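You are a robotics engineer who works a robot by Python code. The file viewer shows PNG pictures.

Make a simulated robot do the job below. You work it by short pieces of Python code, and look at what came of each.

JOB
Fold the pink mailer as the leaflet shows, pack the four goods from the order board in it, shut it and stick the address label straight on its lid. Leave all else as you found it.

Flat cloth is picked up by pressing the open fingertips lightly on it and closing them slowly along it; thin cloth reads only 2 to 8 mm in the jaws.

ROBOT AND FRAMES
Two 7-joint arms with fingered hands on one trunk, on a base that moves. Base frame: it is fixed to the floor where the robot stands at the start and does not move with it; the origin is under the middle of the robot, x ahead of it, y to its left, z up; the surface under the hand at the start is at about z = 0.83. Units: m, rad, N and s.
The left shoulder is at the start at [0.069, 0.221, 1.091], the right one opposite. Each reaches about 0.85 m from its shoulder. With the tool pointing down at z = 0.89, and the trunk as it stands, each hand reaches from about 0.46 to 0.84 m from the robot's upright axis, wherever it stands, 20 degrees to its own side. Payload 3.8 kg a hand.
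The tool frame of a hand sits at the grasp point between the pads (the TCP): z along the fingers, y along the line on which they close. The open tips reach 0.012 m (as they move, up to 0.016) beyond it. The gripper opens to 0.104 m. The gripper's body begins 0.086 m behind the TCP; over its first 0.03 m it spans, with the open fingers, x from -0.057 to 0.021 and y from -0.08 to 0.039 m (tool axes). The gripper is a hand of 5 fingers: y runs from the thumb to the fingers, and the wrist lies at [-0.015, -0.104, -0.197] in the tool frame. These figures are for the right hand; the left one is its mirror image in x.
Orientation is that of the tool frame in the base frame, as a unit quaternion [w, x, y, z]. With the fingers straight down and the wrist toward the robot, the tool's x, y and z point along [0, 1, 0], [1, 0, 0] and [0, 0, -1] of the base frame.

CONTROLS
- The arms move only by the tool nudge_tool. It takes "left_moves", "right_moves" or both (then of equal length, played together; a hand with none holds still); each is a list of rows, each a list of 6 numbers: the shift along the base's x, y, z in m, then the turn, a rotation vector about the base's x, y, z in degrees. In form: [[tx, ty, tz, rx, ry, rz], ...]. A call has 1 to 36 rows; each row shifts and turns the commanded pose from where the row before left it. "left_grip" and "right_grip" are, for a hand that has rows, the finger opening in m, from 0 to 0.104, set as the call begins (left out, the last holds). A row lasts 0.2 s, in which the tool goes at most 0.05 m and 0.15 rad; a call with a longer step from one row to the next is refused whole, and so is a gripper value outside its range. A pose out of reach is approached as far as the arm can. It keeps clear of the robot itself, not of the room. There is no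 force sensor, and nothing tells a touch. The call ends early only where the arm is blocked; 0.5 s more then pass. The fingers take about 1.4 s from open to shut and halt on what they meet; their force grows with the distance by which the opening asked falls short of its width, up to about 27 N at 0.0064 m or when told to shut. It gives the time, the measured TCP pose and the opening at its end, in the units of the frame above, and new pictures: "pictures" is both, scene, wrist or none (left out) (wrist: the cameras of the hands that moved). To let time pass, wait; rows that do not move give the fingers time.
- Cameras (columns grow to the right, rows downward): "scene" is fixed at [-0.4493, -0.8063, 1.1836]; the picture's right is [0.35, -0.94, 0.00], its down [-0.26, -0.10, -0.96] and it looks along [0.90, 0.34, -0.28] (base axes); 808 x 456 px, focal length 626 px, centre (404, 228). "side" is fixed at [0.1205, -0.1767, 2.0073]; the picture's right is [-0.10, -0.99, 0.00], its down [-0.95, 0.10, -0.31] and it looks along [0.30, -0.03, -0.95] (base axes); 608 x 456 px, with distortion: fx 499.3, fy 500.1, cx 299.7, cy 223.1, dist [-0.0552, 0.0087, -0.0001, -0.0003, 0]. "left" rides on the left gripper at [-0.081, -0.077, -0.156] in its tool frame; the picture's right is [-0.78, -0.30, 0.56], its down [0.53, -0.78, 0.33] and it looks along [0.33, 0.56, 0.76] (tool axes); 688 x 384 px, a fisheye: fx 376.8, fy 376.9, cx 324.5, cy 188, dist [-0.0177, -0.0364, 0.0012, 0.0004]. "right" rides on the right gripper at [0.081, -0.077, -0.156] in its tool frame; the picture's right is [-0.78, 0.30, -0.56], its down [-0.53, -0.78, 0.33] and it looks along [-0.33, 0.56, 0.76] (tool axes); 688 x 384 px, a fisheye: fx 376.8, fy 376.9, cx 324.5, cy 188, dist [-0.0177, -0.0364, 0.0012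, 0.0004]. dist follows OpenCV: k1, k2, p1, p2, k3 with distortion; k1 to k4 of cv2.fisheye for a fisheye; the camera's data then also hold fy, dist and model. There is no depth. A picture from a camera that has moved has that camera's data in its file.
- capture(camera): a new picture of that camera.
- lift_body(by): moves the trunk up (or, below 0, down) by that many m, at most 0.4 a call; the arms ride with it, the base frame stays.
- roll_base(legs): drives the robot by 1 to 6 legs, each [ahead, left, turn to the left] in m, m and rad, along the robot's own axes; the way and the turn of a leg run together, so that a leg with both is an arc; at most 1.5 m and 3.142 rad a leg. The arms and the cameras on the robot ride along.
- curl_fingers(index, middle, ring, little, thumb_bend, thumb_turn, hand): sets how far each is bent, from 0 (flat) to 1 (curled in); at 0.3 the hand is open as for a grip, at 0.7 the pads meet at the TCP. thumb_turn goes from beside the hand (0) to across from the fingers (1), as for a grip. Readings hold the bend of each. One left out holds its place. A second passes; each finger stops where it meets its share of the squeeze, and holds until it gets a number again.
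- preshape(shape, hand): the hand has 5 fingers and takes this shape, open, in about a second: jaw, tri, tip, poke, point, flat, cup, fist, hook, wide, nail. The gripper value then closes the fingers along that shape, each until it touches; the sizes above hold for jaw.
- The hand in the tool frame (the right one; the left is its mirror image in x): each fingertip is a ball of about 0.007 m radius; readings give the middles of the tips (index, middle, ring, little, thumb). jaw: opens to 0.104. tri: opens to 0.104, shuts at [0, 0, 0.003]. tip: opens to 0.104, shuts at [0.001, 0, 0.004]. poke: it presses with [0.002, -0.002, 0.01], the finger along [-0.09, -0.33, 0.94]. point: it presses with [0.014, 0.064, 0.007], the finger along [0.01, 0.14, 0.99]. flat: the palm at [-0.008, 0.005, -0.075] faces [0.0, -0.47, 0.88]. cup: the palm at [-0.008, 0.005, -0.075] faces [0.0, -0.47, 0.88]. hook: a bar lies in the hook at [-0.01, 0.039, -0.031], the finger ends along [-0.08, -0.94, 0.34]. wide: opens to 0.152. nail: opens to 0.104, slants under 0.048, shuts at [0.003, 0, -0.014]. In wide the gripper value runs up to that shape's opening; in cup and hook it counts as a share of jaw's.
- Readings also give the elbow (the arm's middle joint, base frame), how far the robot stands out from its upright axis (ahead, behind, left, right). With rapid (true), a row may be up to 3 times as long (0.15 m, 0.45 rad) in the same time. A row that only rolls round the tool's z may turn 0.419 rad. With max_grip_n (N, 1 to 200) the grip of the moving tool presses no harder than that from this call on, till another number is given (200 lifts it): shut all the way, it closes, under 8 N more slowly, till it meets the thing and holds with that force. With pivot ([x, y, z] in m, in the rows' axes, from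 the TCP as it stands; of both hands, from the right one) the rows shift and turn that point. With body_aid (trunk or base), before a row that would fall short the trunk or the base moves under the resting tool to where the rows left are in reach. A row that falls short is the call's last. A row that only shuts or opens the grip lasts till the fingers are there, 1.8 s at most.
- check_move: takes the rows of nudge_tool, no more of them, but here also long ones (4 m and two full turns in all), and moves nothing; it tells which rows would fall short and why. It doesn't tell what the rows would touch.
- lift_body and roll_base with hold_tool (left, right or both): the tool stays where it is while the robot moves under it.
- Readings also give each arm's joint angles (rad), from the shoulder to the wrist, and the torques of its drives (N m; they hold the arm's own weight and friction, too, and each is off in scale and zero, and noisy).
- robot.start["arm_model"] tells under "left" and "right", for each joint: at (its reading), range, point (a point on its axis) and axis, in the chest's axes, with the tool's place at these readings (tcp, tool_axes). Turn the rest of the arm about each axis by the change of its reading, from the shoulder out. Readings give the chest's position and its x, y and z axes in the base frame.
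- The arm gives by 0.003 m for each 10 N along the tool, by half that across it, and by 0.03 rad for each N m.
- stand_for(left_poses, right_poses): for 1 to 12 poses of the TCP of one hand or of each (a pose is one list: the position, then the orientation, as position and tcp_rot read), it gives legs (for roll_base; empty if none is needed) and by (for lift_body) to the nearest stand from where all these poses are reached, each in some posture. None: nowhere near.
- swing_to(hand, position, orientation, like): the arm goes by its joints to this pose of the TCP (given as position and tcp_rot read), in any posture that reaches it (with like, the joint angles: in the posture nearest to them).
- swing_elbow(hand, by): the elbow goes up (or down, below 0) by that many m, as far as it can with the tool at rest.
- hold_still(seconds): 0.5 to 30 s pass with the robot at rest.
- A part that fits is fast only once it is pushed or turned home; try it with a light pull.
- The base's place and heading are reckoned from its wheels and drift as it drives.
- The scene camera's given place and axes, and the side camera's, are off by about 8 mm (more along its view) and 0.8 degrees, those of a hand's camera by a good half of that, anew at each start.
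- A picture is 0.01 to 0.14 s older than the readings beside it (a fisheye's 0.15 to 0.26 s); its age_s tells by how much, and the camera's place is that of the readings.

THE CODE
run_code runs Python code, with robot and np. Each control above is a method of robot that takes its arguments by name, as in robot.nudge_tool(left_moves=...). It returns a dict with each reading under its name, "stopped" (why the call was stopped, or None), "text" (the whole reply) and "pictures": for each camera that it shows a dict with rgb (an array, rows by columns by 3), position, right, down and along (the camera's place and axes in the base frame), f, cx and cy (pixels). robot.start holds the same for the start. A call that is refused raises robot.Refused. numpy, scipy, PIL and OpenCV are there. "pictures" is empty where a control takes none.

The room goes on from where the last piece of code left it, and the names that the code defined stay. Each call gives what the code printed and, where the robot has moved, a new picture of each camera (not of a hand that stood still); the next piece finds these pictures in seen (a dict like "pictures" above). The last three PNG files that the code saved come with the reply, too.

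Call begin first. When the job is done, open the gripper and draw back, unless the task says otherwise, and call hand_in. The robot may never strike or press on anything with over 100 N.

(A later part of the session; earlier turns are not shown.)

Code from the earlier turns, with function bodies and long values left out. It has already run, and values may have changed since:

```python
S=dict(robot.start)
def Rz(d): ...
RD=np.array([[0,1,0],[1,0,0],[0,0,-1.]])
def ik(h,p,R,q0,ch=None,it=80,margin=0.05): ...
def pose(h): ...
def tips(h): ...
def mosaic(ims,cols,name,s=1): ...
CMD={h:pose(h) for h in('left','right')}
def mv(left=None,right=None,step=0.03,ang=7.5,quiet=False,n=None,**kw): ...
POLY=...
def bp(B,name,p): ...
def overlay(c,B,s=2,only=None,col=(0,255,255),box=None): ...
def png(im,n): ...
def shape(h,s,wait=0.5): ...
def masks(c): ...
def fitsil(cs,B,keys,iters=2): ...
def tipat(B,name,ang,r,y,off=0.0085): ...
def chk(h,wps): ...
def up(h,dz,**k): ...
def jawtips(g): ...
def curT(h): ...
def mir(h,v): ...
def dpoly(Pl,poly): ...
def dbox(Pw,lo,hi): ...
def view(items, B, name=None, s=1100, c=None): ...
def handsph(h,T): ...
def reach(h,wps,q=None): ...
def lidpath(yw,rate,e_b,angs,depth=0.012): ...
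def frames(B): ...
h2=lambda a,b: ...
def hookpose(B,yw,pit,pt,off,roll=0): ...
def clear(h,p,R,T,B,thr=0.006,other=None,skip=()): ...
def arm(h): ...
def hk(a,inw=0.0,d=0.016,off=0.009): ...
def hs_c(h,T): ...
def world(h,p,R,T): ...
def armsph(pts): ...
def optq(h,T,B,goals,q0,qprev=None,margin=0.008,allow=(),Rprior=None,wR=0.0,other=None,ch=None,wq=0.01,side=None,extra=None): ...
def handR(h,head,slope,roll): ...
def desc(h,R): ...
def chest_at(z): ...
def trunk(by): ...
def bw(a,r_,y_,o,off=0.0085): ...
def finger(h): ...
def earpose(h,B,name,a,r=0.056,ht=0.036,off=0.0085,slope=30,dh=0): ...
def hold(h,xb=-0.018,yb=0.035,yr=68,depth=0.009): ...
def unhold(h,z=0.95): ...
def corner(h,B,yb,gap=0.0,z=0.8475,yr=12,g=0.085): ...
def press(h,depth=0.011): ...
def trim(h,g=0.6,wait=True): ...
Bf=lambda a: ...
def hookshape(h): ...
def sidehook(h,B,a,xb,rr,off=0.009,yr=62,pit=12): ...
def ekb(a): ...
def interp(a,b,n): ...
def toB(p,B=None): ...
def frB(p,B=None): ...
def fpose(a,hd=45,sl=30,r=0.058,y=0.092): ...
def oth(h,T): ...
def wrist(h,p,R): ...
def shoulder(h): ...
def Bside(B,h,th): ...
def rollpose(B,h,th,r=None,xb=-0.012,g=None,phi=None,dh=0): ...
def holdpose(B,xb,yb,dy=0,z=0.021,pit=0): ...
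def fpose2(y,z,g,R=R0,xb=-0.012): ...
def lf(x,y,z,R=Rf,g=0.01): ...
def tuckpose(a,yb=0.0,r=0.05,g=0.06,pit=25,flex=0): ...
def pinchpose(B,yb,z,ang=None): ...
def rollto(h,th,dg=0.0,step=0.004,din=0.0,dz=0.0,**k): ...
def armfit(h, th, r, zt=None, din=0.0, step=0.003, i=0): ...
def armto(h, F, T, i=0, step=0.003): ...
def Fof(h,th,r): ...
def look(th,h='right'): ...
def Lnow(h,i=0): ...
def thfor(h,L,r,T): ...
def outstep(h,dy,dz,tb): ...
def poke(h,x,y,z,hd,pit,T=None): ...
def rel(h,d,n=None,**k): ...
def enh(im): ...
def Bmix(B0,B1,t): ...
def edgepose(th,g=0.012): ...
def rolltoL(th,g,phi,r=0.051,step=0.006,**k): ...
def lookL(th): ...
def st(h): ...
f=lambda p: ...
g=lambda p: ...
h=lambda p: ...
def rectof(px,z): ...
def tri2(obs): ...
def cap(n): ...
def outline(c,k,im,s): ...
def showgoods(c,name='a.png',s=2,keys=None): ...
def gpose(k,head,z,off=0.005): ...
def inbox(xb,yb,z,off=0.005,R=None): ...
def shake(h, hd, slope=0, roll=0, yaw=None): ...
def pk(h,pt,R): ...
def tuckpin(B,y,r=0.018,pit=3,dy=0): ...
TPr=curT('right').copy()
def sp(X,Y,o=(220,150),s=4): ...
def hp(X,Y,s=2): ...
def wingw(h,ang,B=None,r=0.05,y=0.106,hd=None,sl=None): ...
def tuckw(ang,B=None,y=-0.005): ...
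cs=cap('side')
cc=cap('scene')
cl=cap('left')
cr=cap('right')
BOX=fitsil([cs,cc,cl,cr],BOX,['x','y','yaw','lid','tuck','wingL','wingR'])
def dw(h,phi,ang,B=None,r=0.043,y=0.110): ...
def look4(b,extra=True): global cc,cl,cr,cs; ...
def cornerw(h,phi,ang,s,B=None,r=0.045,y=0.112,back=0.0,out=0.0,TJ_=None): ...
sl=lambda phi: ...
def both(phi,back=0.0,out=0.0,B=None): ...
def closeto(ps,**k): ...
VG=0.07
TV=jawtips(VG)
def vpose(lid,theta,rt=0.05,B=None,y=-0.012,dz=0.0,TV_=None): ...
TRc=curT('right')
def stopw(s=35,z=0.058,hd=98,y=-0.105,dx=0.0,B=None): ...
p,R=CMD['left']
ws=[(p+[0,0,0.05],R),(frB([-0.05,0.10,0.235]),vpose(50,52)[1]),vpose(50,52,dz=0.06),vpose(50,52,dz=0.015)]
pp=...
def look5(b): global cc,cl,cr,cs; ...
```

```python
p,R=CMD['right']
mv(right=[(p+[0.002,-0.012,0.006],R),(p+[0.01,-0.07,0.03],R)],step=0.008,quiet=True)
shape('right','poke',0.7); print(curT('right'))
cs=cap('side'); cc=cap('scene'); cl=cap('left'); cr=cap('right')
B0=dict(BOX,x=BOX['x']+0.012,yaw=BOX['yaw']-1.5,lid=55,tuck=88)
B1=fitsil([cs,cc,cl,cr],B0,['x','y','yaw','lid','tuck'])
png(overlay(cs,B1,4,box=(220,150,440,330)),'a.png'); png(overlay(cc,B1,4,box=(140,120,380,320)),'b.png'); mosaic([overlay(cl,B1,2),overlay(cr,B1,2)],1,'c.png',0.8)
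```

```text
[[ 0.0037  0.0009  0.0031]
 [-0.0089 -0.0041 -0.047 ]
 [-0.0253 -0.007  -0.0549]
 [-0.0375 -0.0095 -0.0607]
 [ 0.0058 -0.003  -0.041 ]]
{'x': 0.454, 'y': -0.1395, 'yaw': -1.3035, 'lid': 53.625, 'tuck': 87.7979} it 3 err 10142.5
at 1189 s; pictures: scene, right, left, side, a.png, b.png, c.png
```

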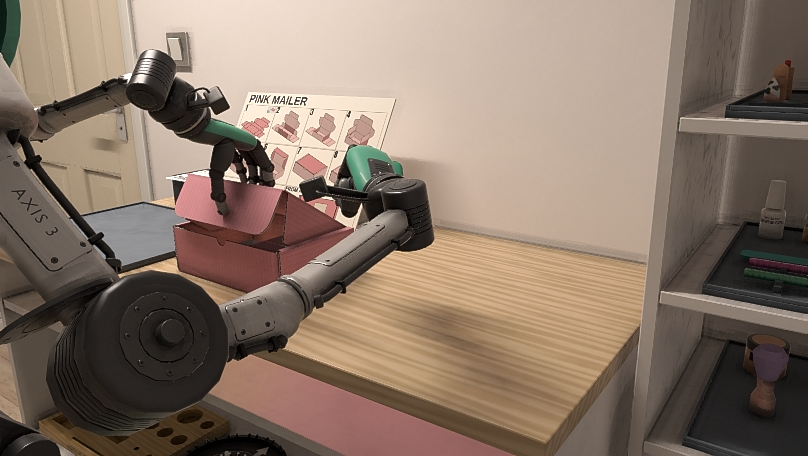

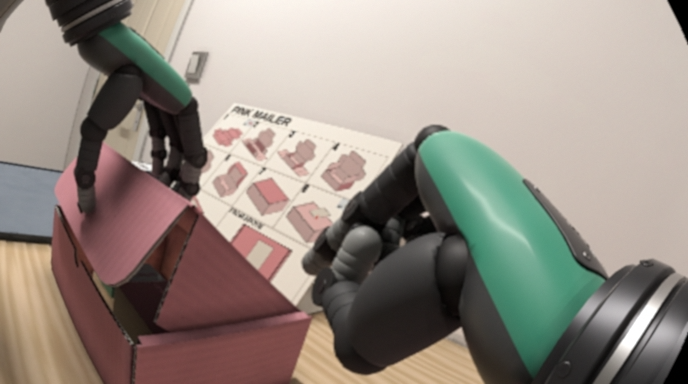

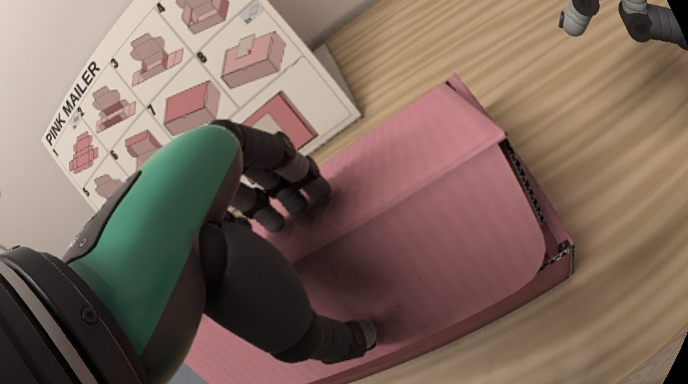

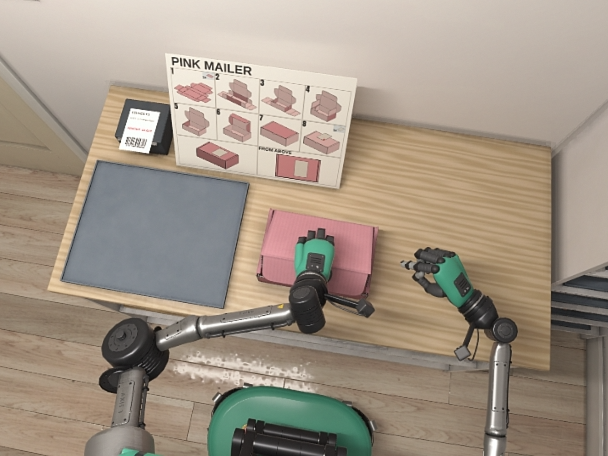

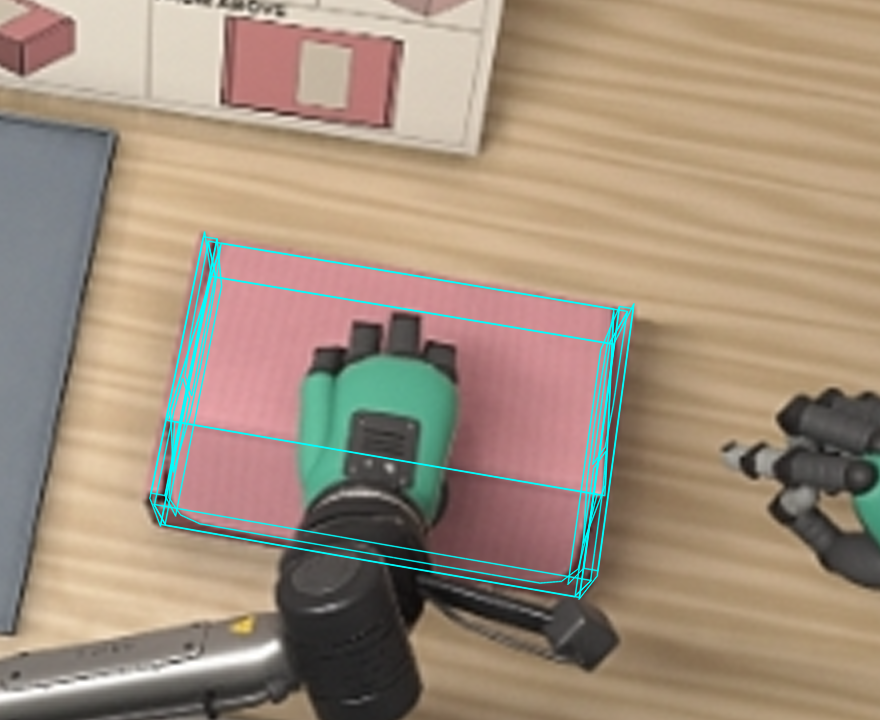

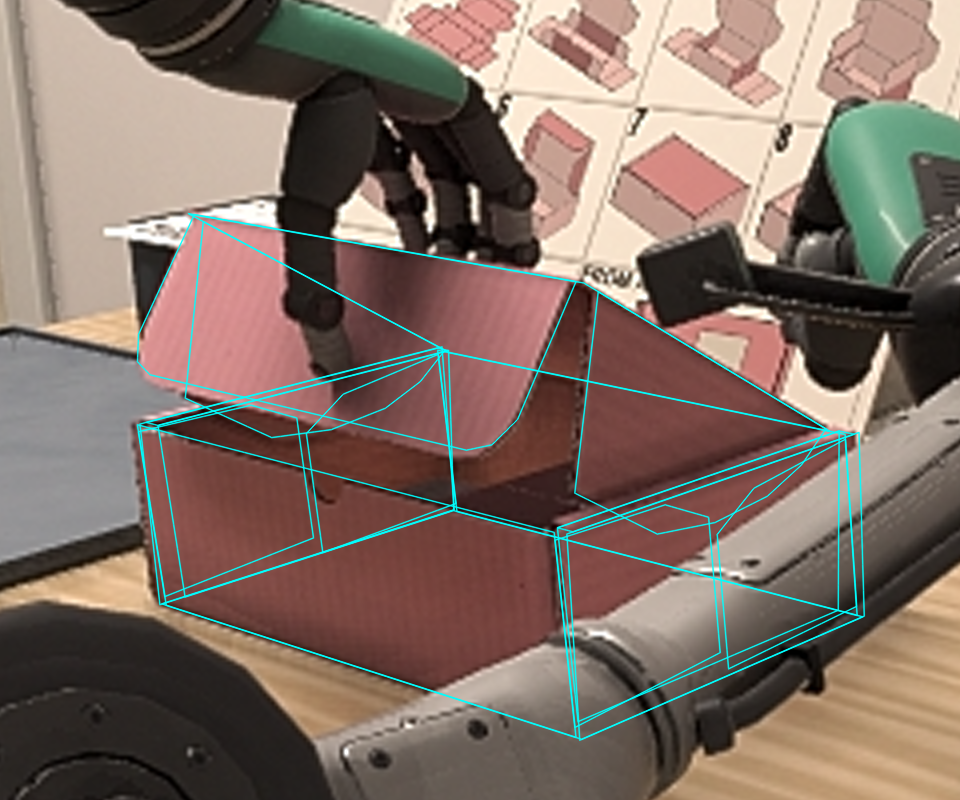

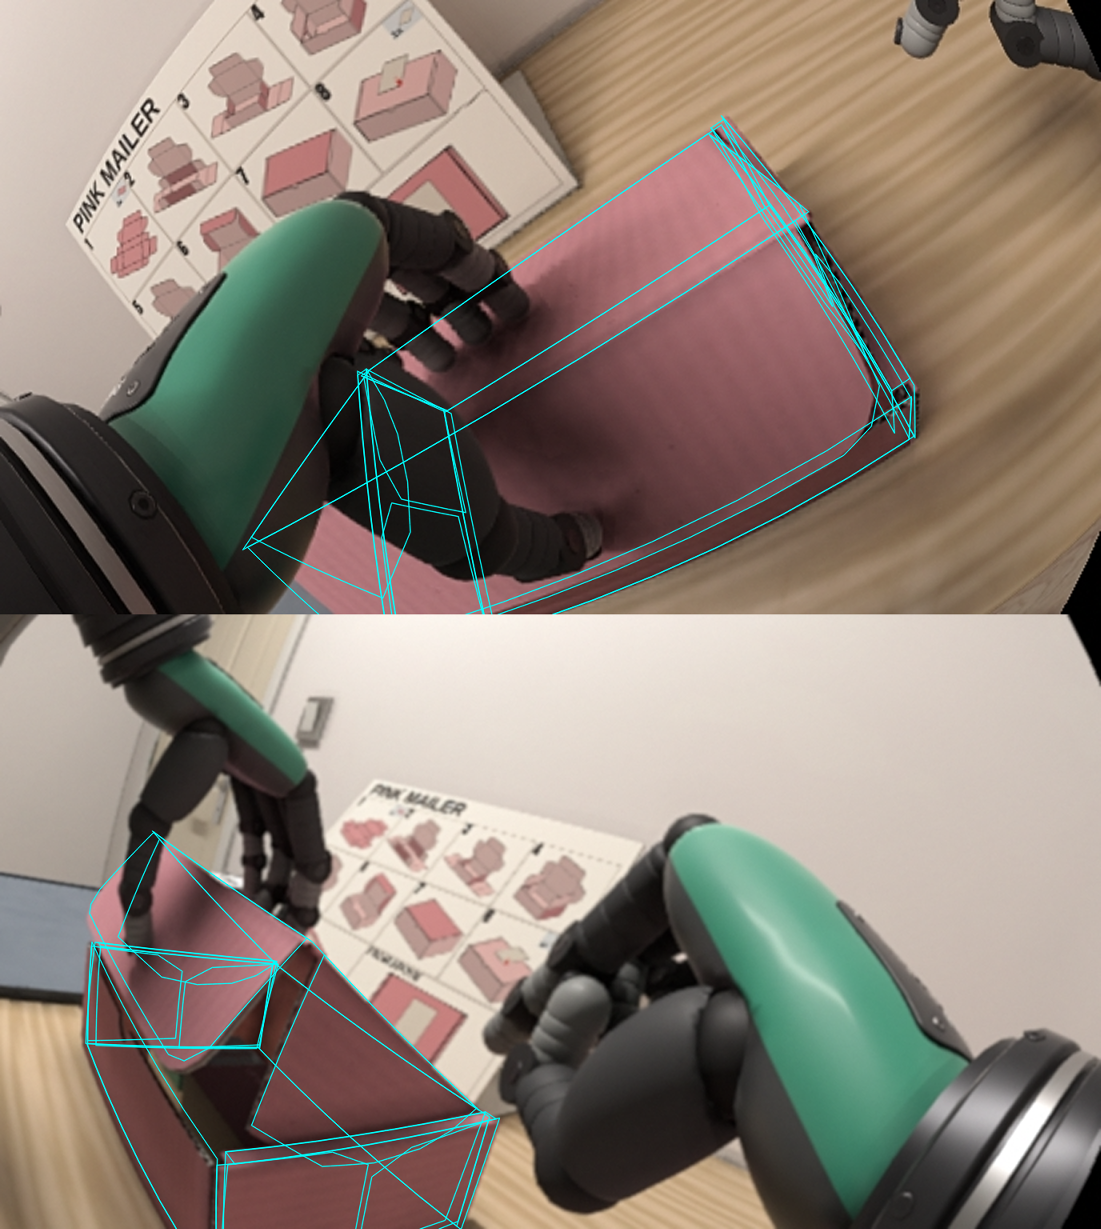

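```python
BOX=dict(B1); BOX['tuck']=89
POLY['tuck']=[(0,-0.111),(0.056,-0.111),(0.067,-0.104),(0.071,-0.093),(0.071,0.093),(0.067,0.104),(0.056,0.111),(0,0.111)]
TPr=curT('right').copy(); q0=np.array(S['right_joint angles'])
sol={}
for y in (-0.02,-0.045,-0.07,-0.09):
    tgt=bp(BOX,'back',(0.062,y,-0.0085))
    best=None
    for Rp in (shake('right',100,40),Rz(60)@RD,shake('right',110,60)):
        qi,e=ik('right',*pk('right',tgt,Rp),q0)
        q,p,R,c=optq('right',TPr,BOX,[(TPr[0],tgt,3.0)],qi,qprev=q0,margin=0.007,allow=['index_tip/back','index_tip/lid','index/back'],other=oth('left',TV),wq=0.002,side={'lid':-1,'back':-1})
        if best is None or c<best[3]: best=(q,p,R,c)
    q,p,R,c=best; sol[y]=best
    print(y,round(c,4),q.round(2),'tip err',(p+R@TPr[0]-tgt).round(4),'z',R[:,2].round(2),'y',R[:,1].round(2),clear('right',p,R,TPr,BOX,thr=0.008,other=oth('left',TV)))
```

```text
-0.02 0.0035 [ 1.13  0.14 -0.79  0.7   1.35 -1.08 -0.83] tip err [ 0. -0.  0.] z [-0.03  0.15 -0.99] y [0.5  0.86 0.12] {'index/back': 5, 'index_tip/back': 0, 'index/lid': 5, 'index_tip/lid': 6, 'thumb/lid': 5}
-0.045 0.0034 [ 1.09  0.18 -0.73  0.79  1.27 -1.11 -0.8 ] tip err [ 0. -0.  0.] z [-0.02  0.13 -0.99] y [0.52 0.85 0.1 ] {'index/back': 5, 'index_tip/back': 0, 'index/lid': 5, 'index_tip/lid': 6, 'thumb/lid': 5}
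-0.07 0.0033 [ 1.07  0.23 -0.71  0.82  1.27 -1.13 -0.81] tip err [ 0. -0.  0.] z [-0.02  0.12 -0.99] y [0.52 0.85 0.09] {'index/back': 5, 'index_tip/back': 0, 'index/lid': 5, 'index_tip/lid': 6, 'thumb/lid': 5, 'thumb/wingR': 8}
-0.09 0.0031 [ 1.04  0.28 -0.68  0.85  1.31 -1.13 -0.84] tip err [ 0. -0.  0.] z [-0.01  0.15 -0.99] y [0.54 0.83 0.12] {'index/back': 5, 'index_tip/back': 0, 'index/lid': 5, 'index_tip/lid': 6, 'thumb/lid': 5, 'thumb/wingR': 5}
at 1189 s; pictures: none, as the robot has not moved
```

```python
q,pS,RS,c=sol[-0.045]
ex=Rz(BOX['yaw'])[:,0]; ey=Rz(BOX['yaw'])[:,1]
ws=[(np.array([0.50,-0.36,1.02]),interp(CMD['right'],(pS,RS),2)[0][1]),(pS+0.015*ex-0.13*ey+[0,0,0.06],RS),(pS+0.015*ex+[0,0,0.05],RS),(pS+0.01*ex,RS)]
pp=CMD['right']
for w in ws:
    for q_ in interp(pp,w,5):
        d=clear('right',*q_,TPr,BOX,thr=0.012,other=oth('left',TV))
        if d: print(q_[0],d)
    pp=w
for lid,th_ in [(54,112),(60,112),(66,112)]:
    w=vpose(lid,th_,0.045); print(clear('right',pS,RS,TPr,dict(BOX,lid=lid),thr=0.03,other=('left',*w,TV),skip=list(POLY)+['table']))
ok=chk('right',ws)
```

```text
[ 0.551  -0.1897  0.9065] {'index_tip/back': 12}
[ 0.55   -0.1897  0.8965] {'index_tip/back': 10, 'thumb/lid': 11}
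{}
{}
{}
['every row is in reach']
at 1189 s; pictures: scene, side
```

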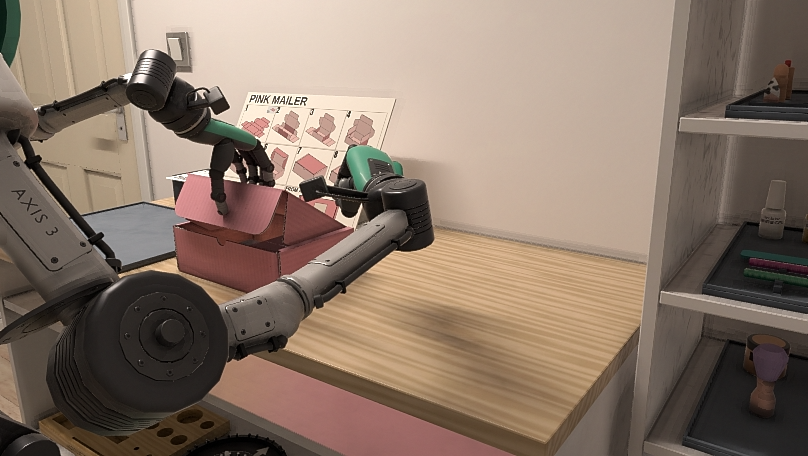

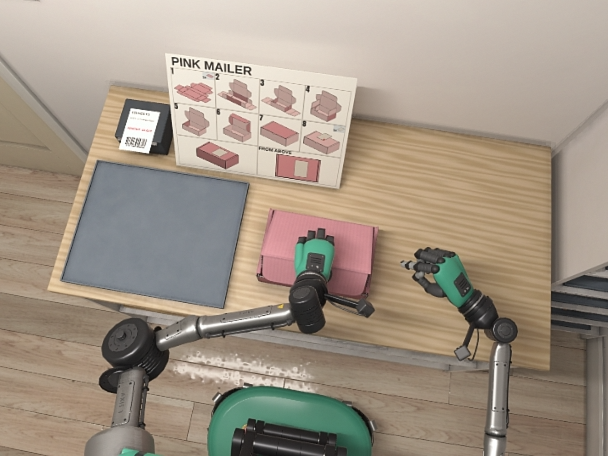

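```python
mv(right=ws,step=0.015,ang=5); trim('right',0.6); print(S['right_joint angles'],pose('left')[0],CMD['left'][0])
mv(right=[(pS+0.001*ex,RS)],step=0.003)
look5(BOX)
```

```text
right [ 0.5489 -0.1911  0.8966] err mm [-1.1 -1.4  0.1] ang 0.19 gap 0.0001
[1.15, 0.18, -0.831, 0.7, 1.381, -1.07, -0.834] [ 0.4116 -0.1521  0.9682] [ 0.4134 -0.1525  0.9653]
right [ 0.5408 -0.1902  0.8962] err mm [-0.2 -0.7 -0.3] ang 0.4 gap 0.0001
at 1196 s; pictures: scene, right, side, a.png, b.png, c.png
```

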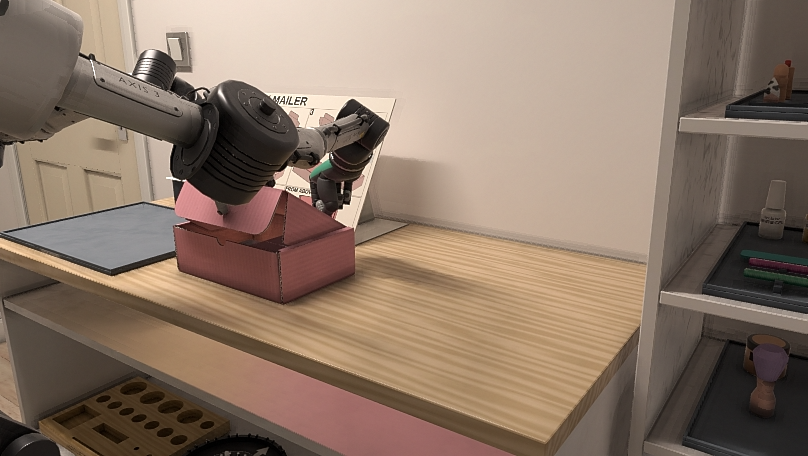

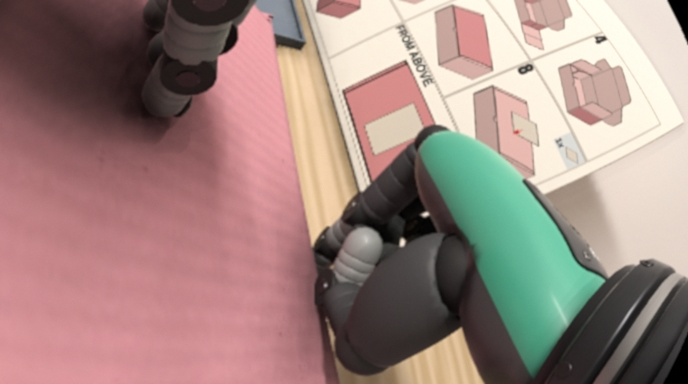

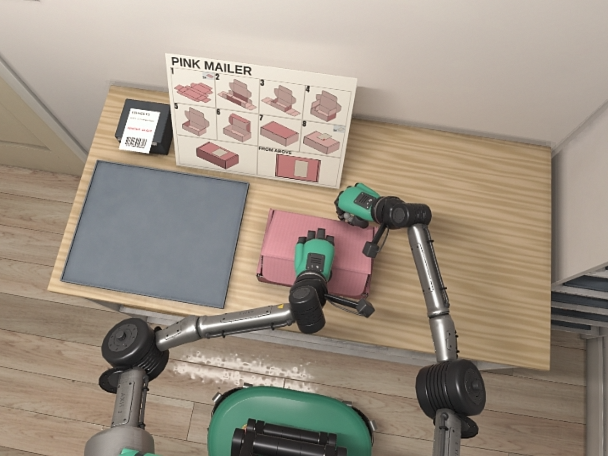

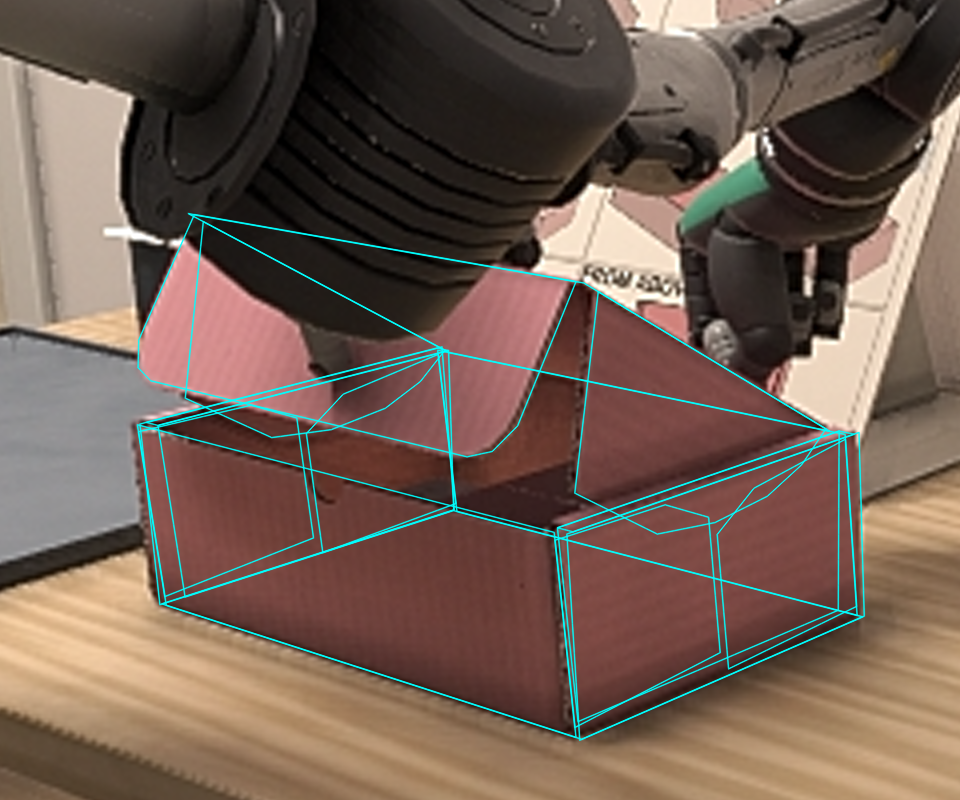

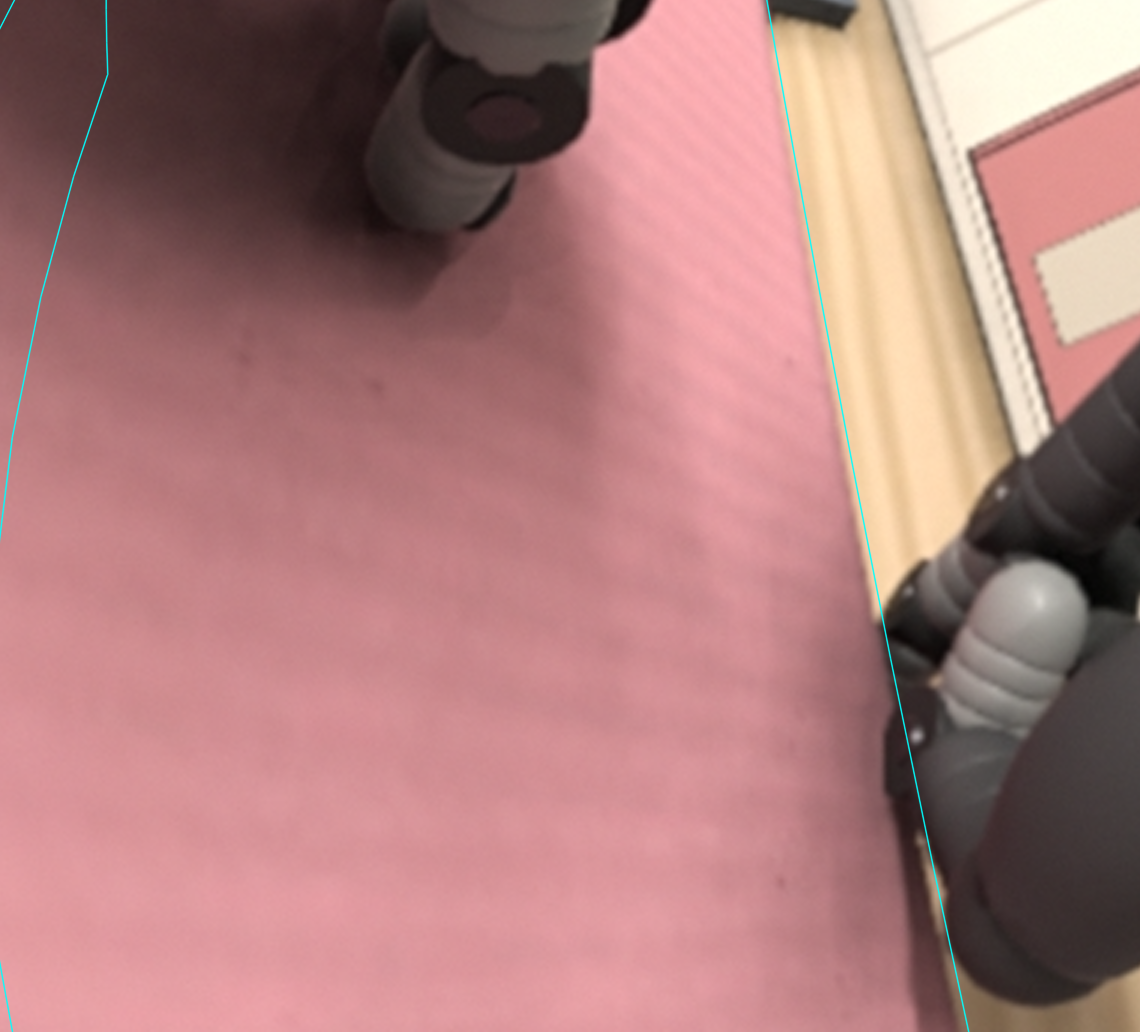

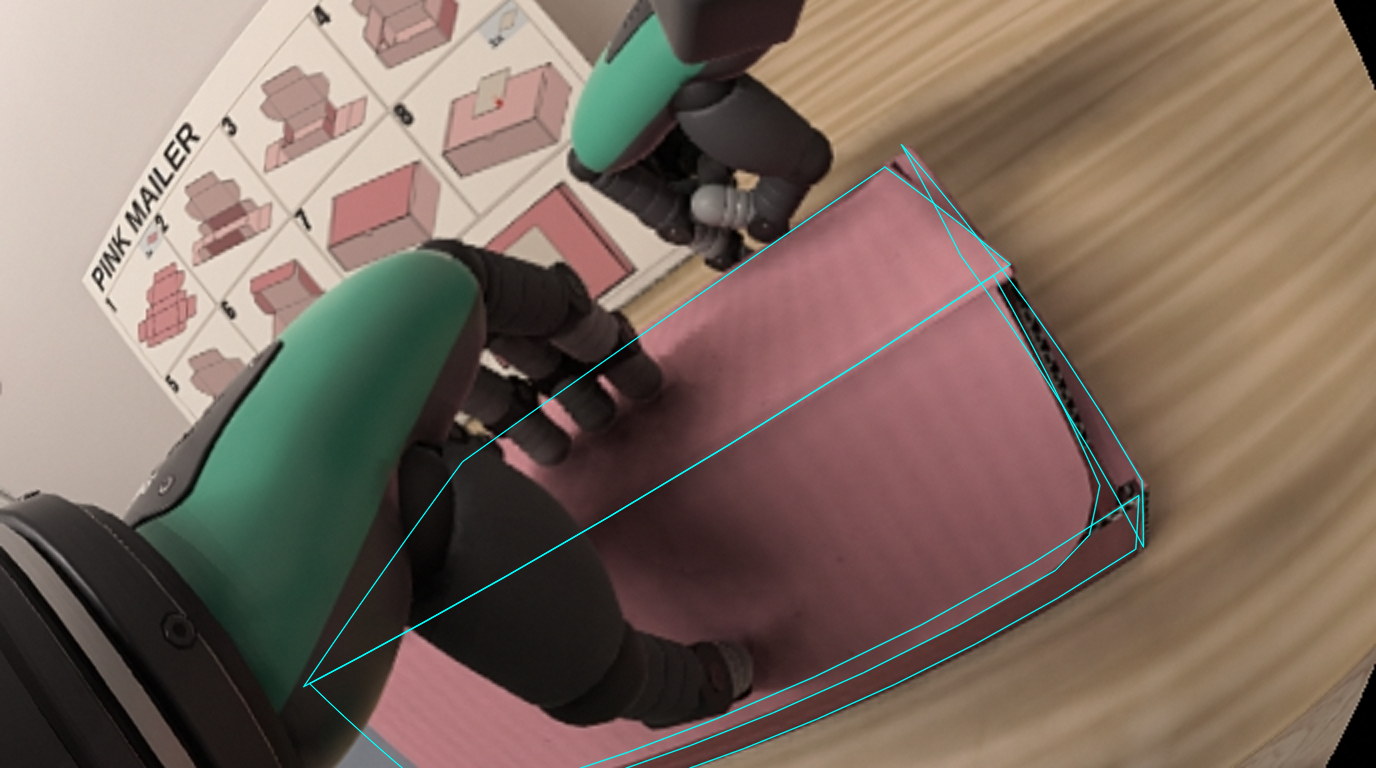

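```python
print([toB(t).round(4) for t in tips('left')], toB(tips('right')[0]))
F=frames(BOX)['tuck']; thl=(tips('left')[4]-F[:3,3])@F[:3,:3]; print('thumb in tuck frame',thl)
Fl=frames(BOX)['lid']; print('tips in lid frame',((tips('left')-Fl[:3,3])@Fl[:3,:3]).round(4))
V0=vpose(53.6,89,0.048); C0=CMD['left']
def vinc(lid,th,rt=0.048):
    w=vpose(lid,th,rt); return (C0[0]+w[0]-V0[0], w[1]@V0[1].T@C0[1])
mv(left=[vinc(53.6,96),vinc(53.6,103),vinc(53.6,110)],step=0.003,ang=2)
def look6(b):
    global cs,cc,cl,cr
    cs=cap('side'); cc=cap('scene'); cl=cap('left')
    png(overlay(cc,b,6,only=['lid','tuck','front','sideR'],box=(160,160,370,310)),'a.png'); png(overlay(cs,b,4,box=(220,150,440,330)),'b.png'); png(overlay(cl,b,2,only=['lid','tuck','front','sideR']),'c.png')
look6(dict(BOX,tuck=105))
```

```text
[array([-0.0006, -0.019 ,  0.1404]), array([-0.0013, -0.0024,  0.1388]), array([-0.0056,  0.0146,  0.1434]), array([-0.0067,  0.0298,  0.1554]), array([-0.0865, -0.0136,  0.1303])] [ 0.085  -0.0458  0.0635]
thumb in tuck frame [ 0.0472 -0.0136 -0.0064]
tips in lid frame [[ 0.096  -0.019  -0.0086]
 [ 0.0957 -0.0024 -0.0068]
 [ 0.1019  0.0146 -0.0084]
 [ 0.1094  0.0298 -0.0177]
 [ 0.1622 -0.0136  0.0471]]
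left [ 0.4259 -0.1521  0.9579] err mm [-2.1  0.7  2.5] ang 0.33 gap 0.0682
at 1198 s; pictures: scene, left, side, a.png, b.png, c.png
```

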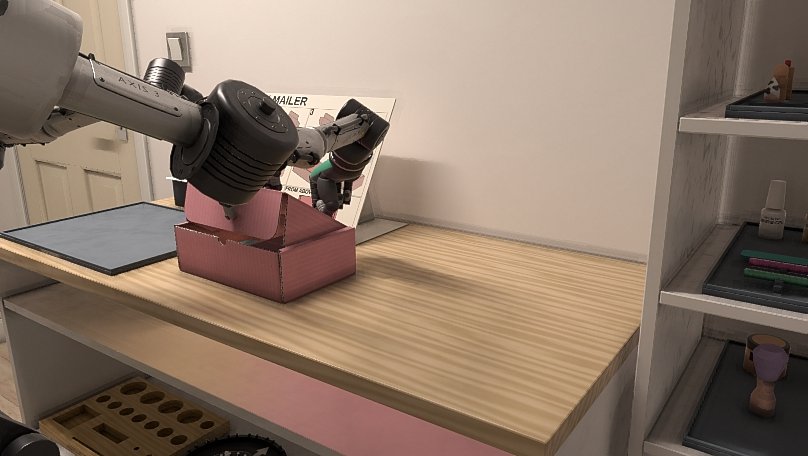

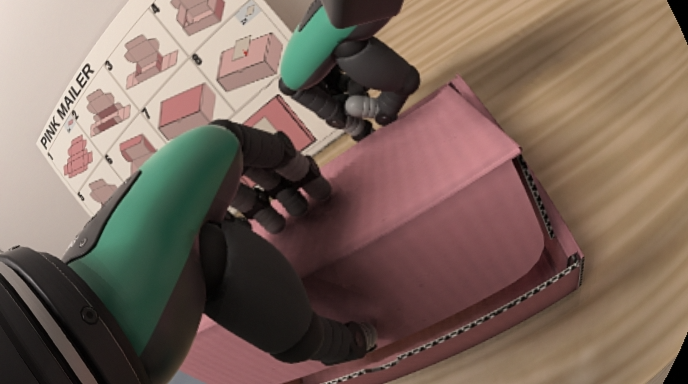

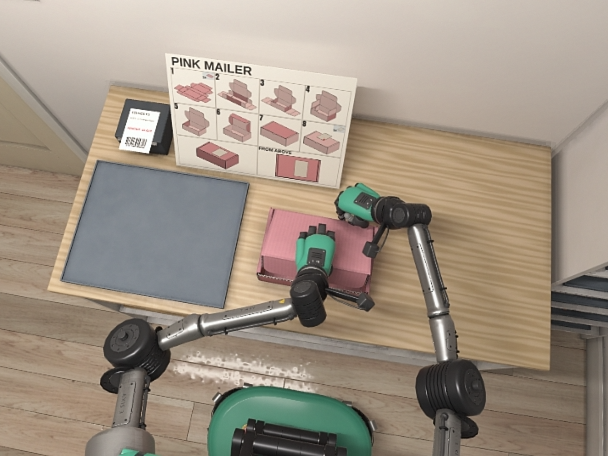

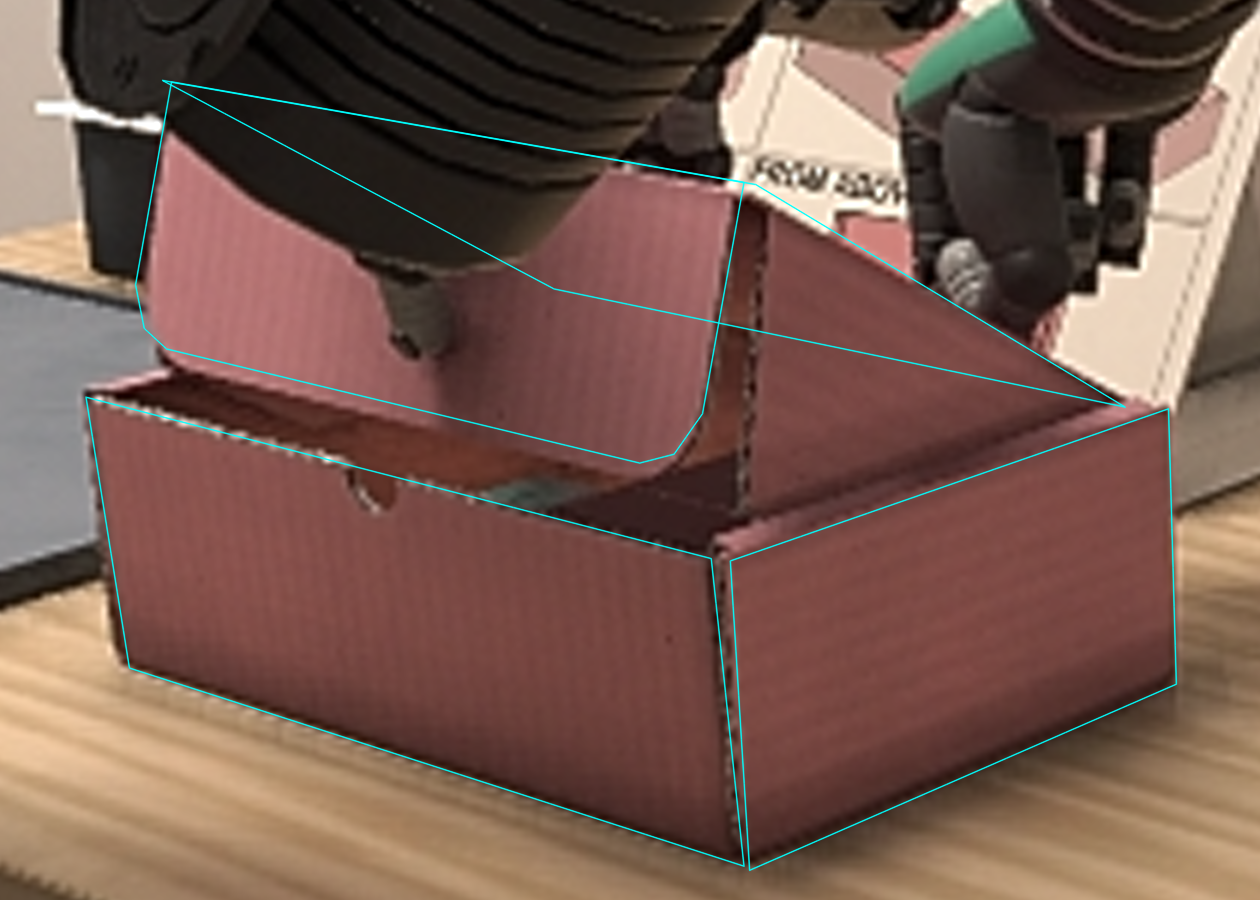

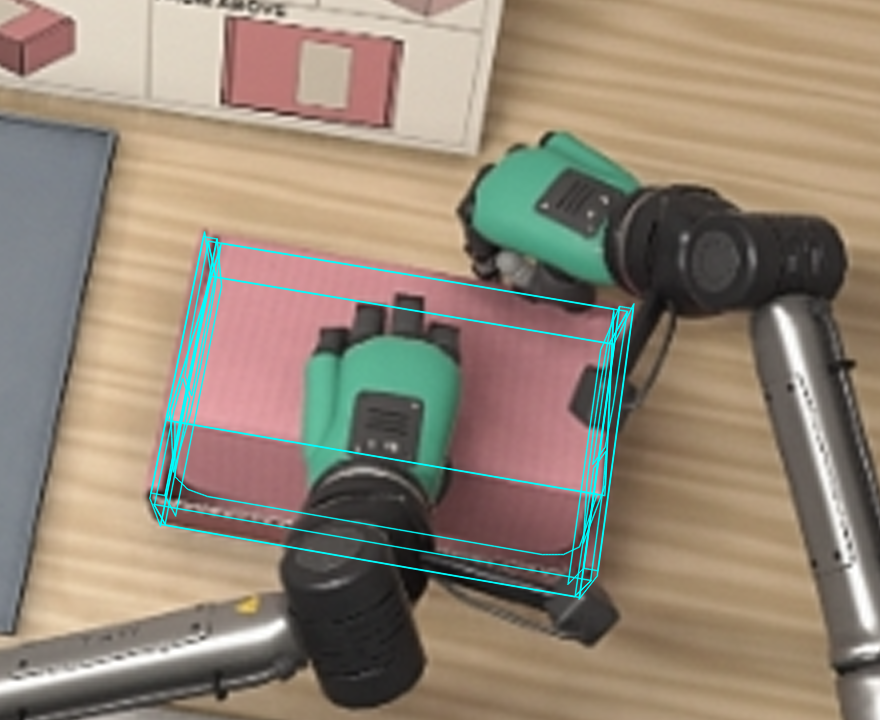

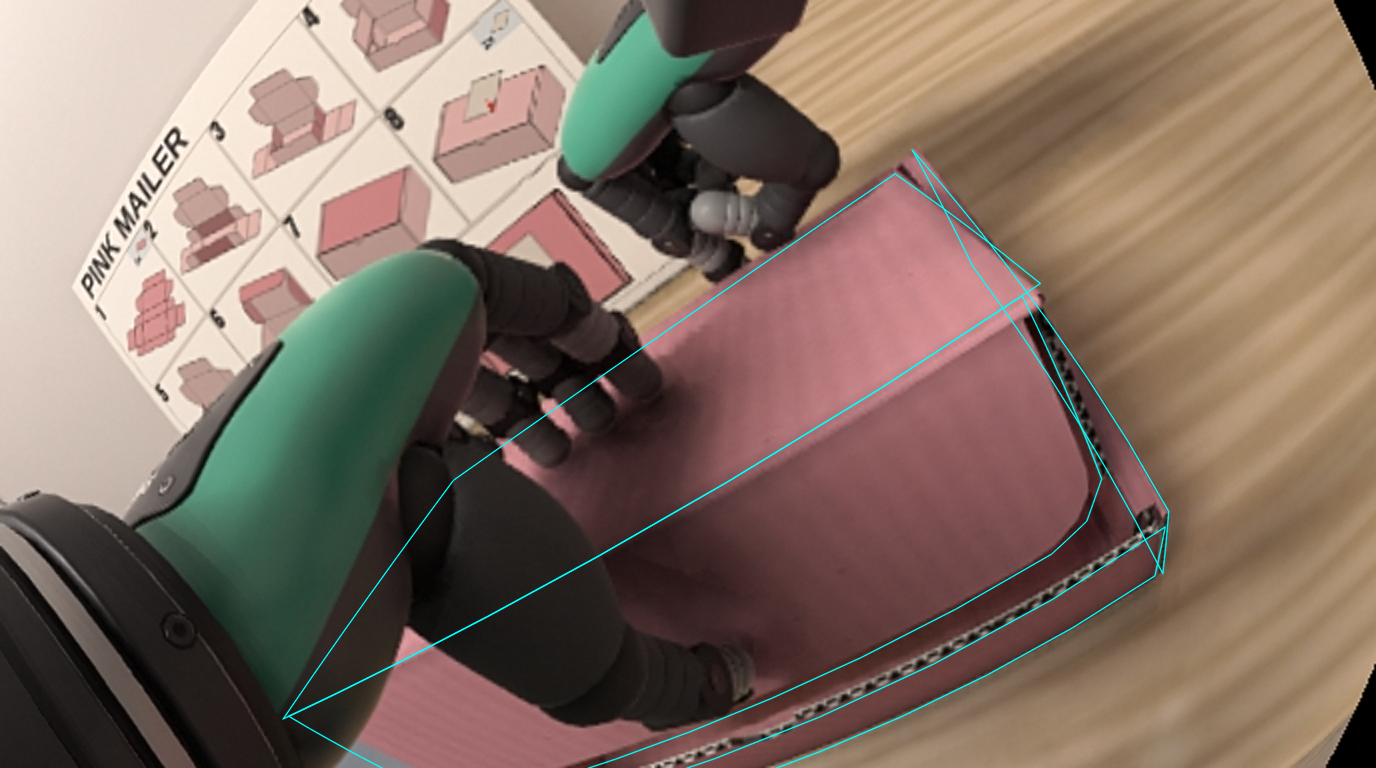

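```python
mv(left=[vinc(57,110,0.047),vinc(60,110,0.046),vinc(63,110,0.044)],step=0.003,ang=2)
look6(dict(BOX,lid=64,tuck=105)); print([toB(t).round(4) for t in tips('left')[[0,4]]])
```

```text
left [ 0.4203 -0.1524  0.9427] err mm [-2.1  0.3  3.9] ang 0.37 gap 0.069
[array([ 0.0076, -0.0191,  0.1198]), array([-0.0777, -0.013 ,  0.1   ])]
at 1200 s; pictures: scene, left, side, a.png, b.png, c.png
```

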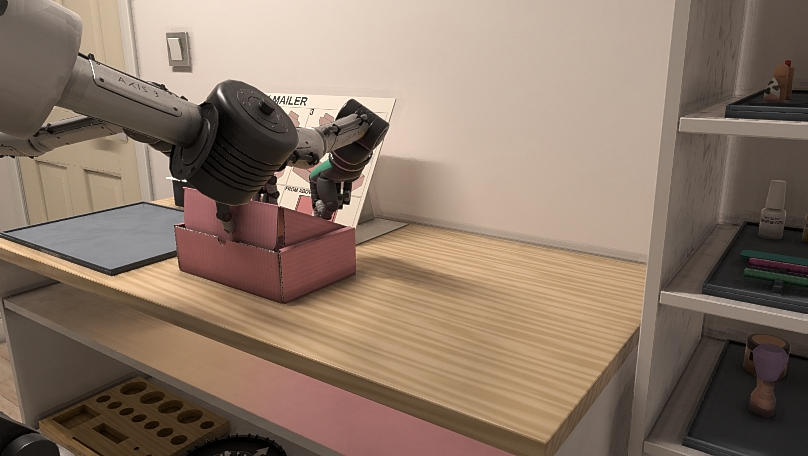

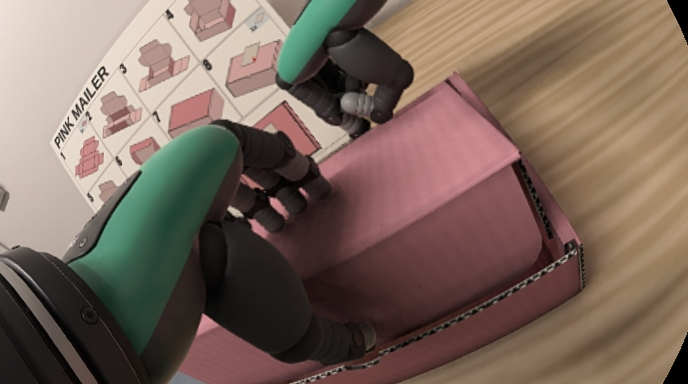

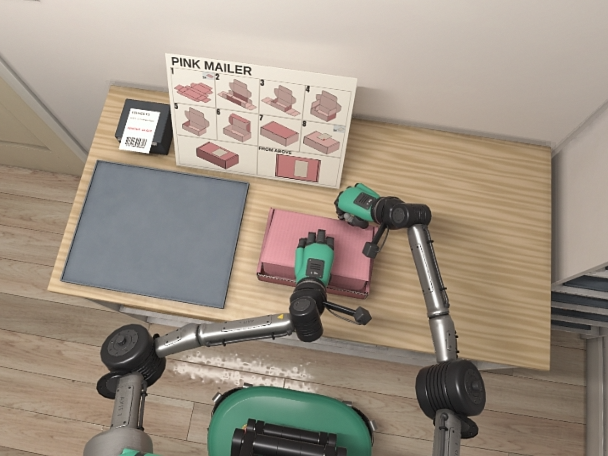

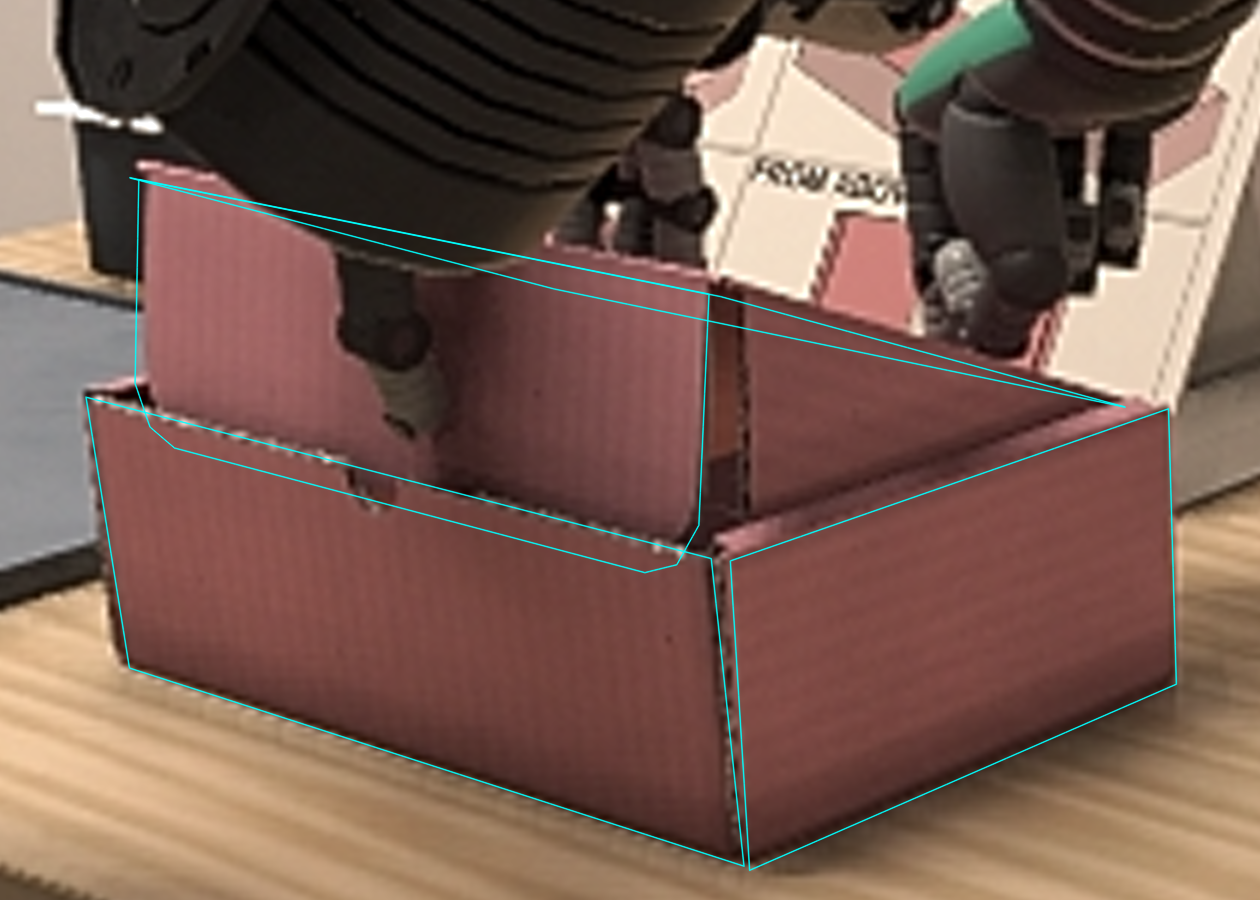

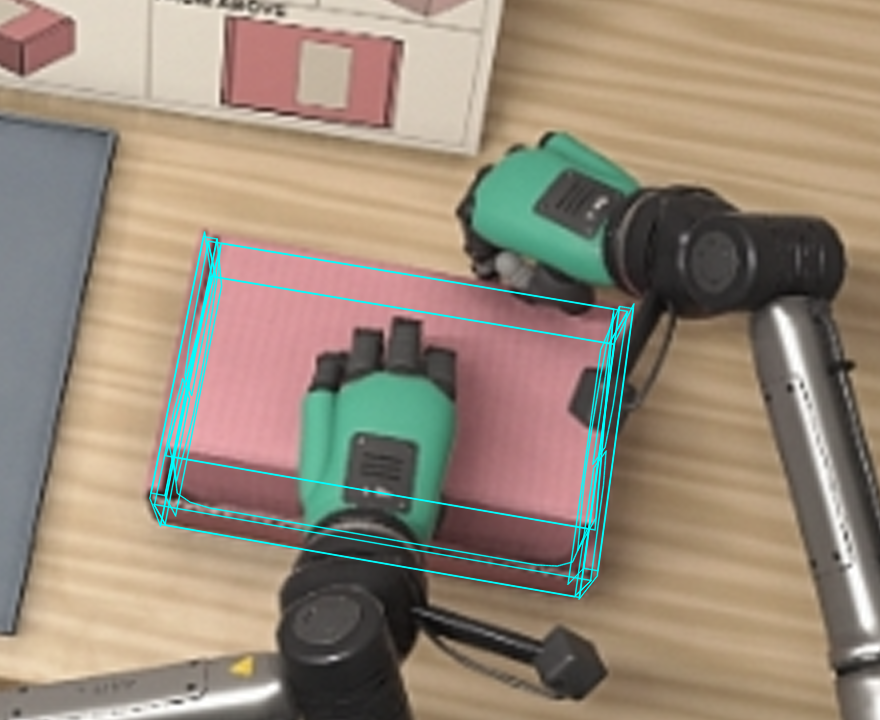

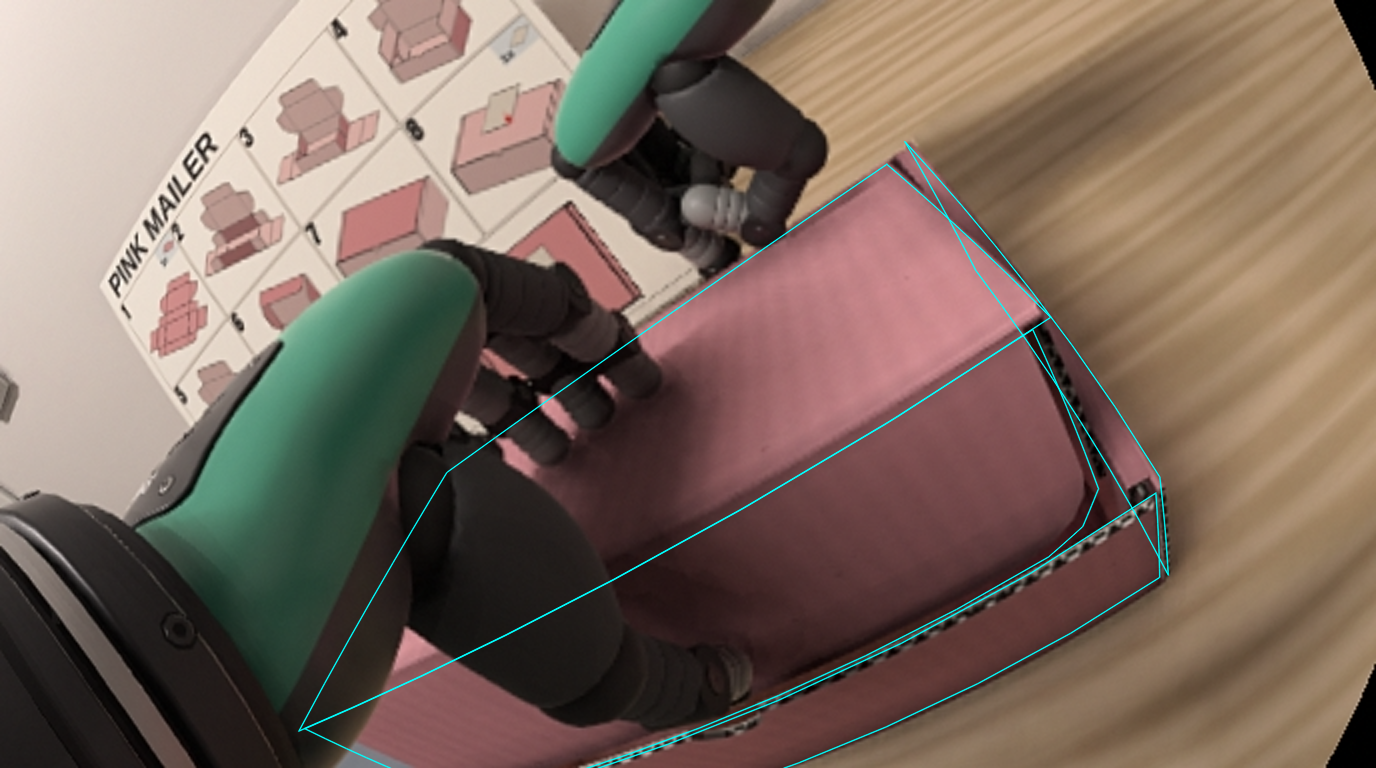

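```python
for w in [vinc(67,108,0.038),vinc(70,105,0.031)]: print(toB(w[0]+w[1]@TV[4]),toB(w[0]+w[1]@(TV[0]*[-1,1,1])))
mv(left=[vinc(67,108,0.038),vinc(70,105,0.031)],step=0.003,ang=2)
look6(dict(BOX,lid=69,tuck=102)); print([toB(t).round(4) for t in tips('left')[[0,4]]])
```

```text
[-0.0743 -0.0146  0.0922] [ 0.0088 -0.0193  0.1104]
[-0.0766 -0.0146  0.0915] [ 0.0072 -0.0193  0.1065]
left [ 0.4166 -0.1528  0.9361] err mm [-1.8 -0.2  4.4] ang 0.99 gap 0.069
[array([ 0.0041, -0.0195,  0.1117]), array([-0.0815, -0.014 ,  0.0939])]
at 1201 s; pictures: scene, left, side, a.png, b.png, c.png
```

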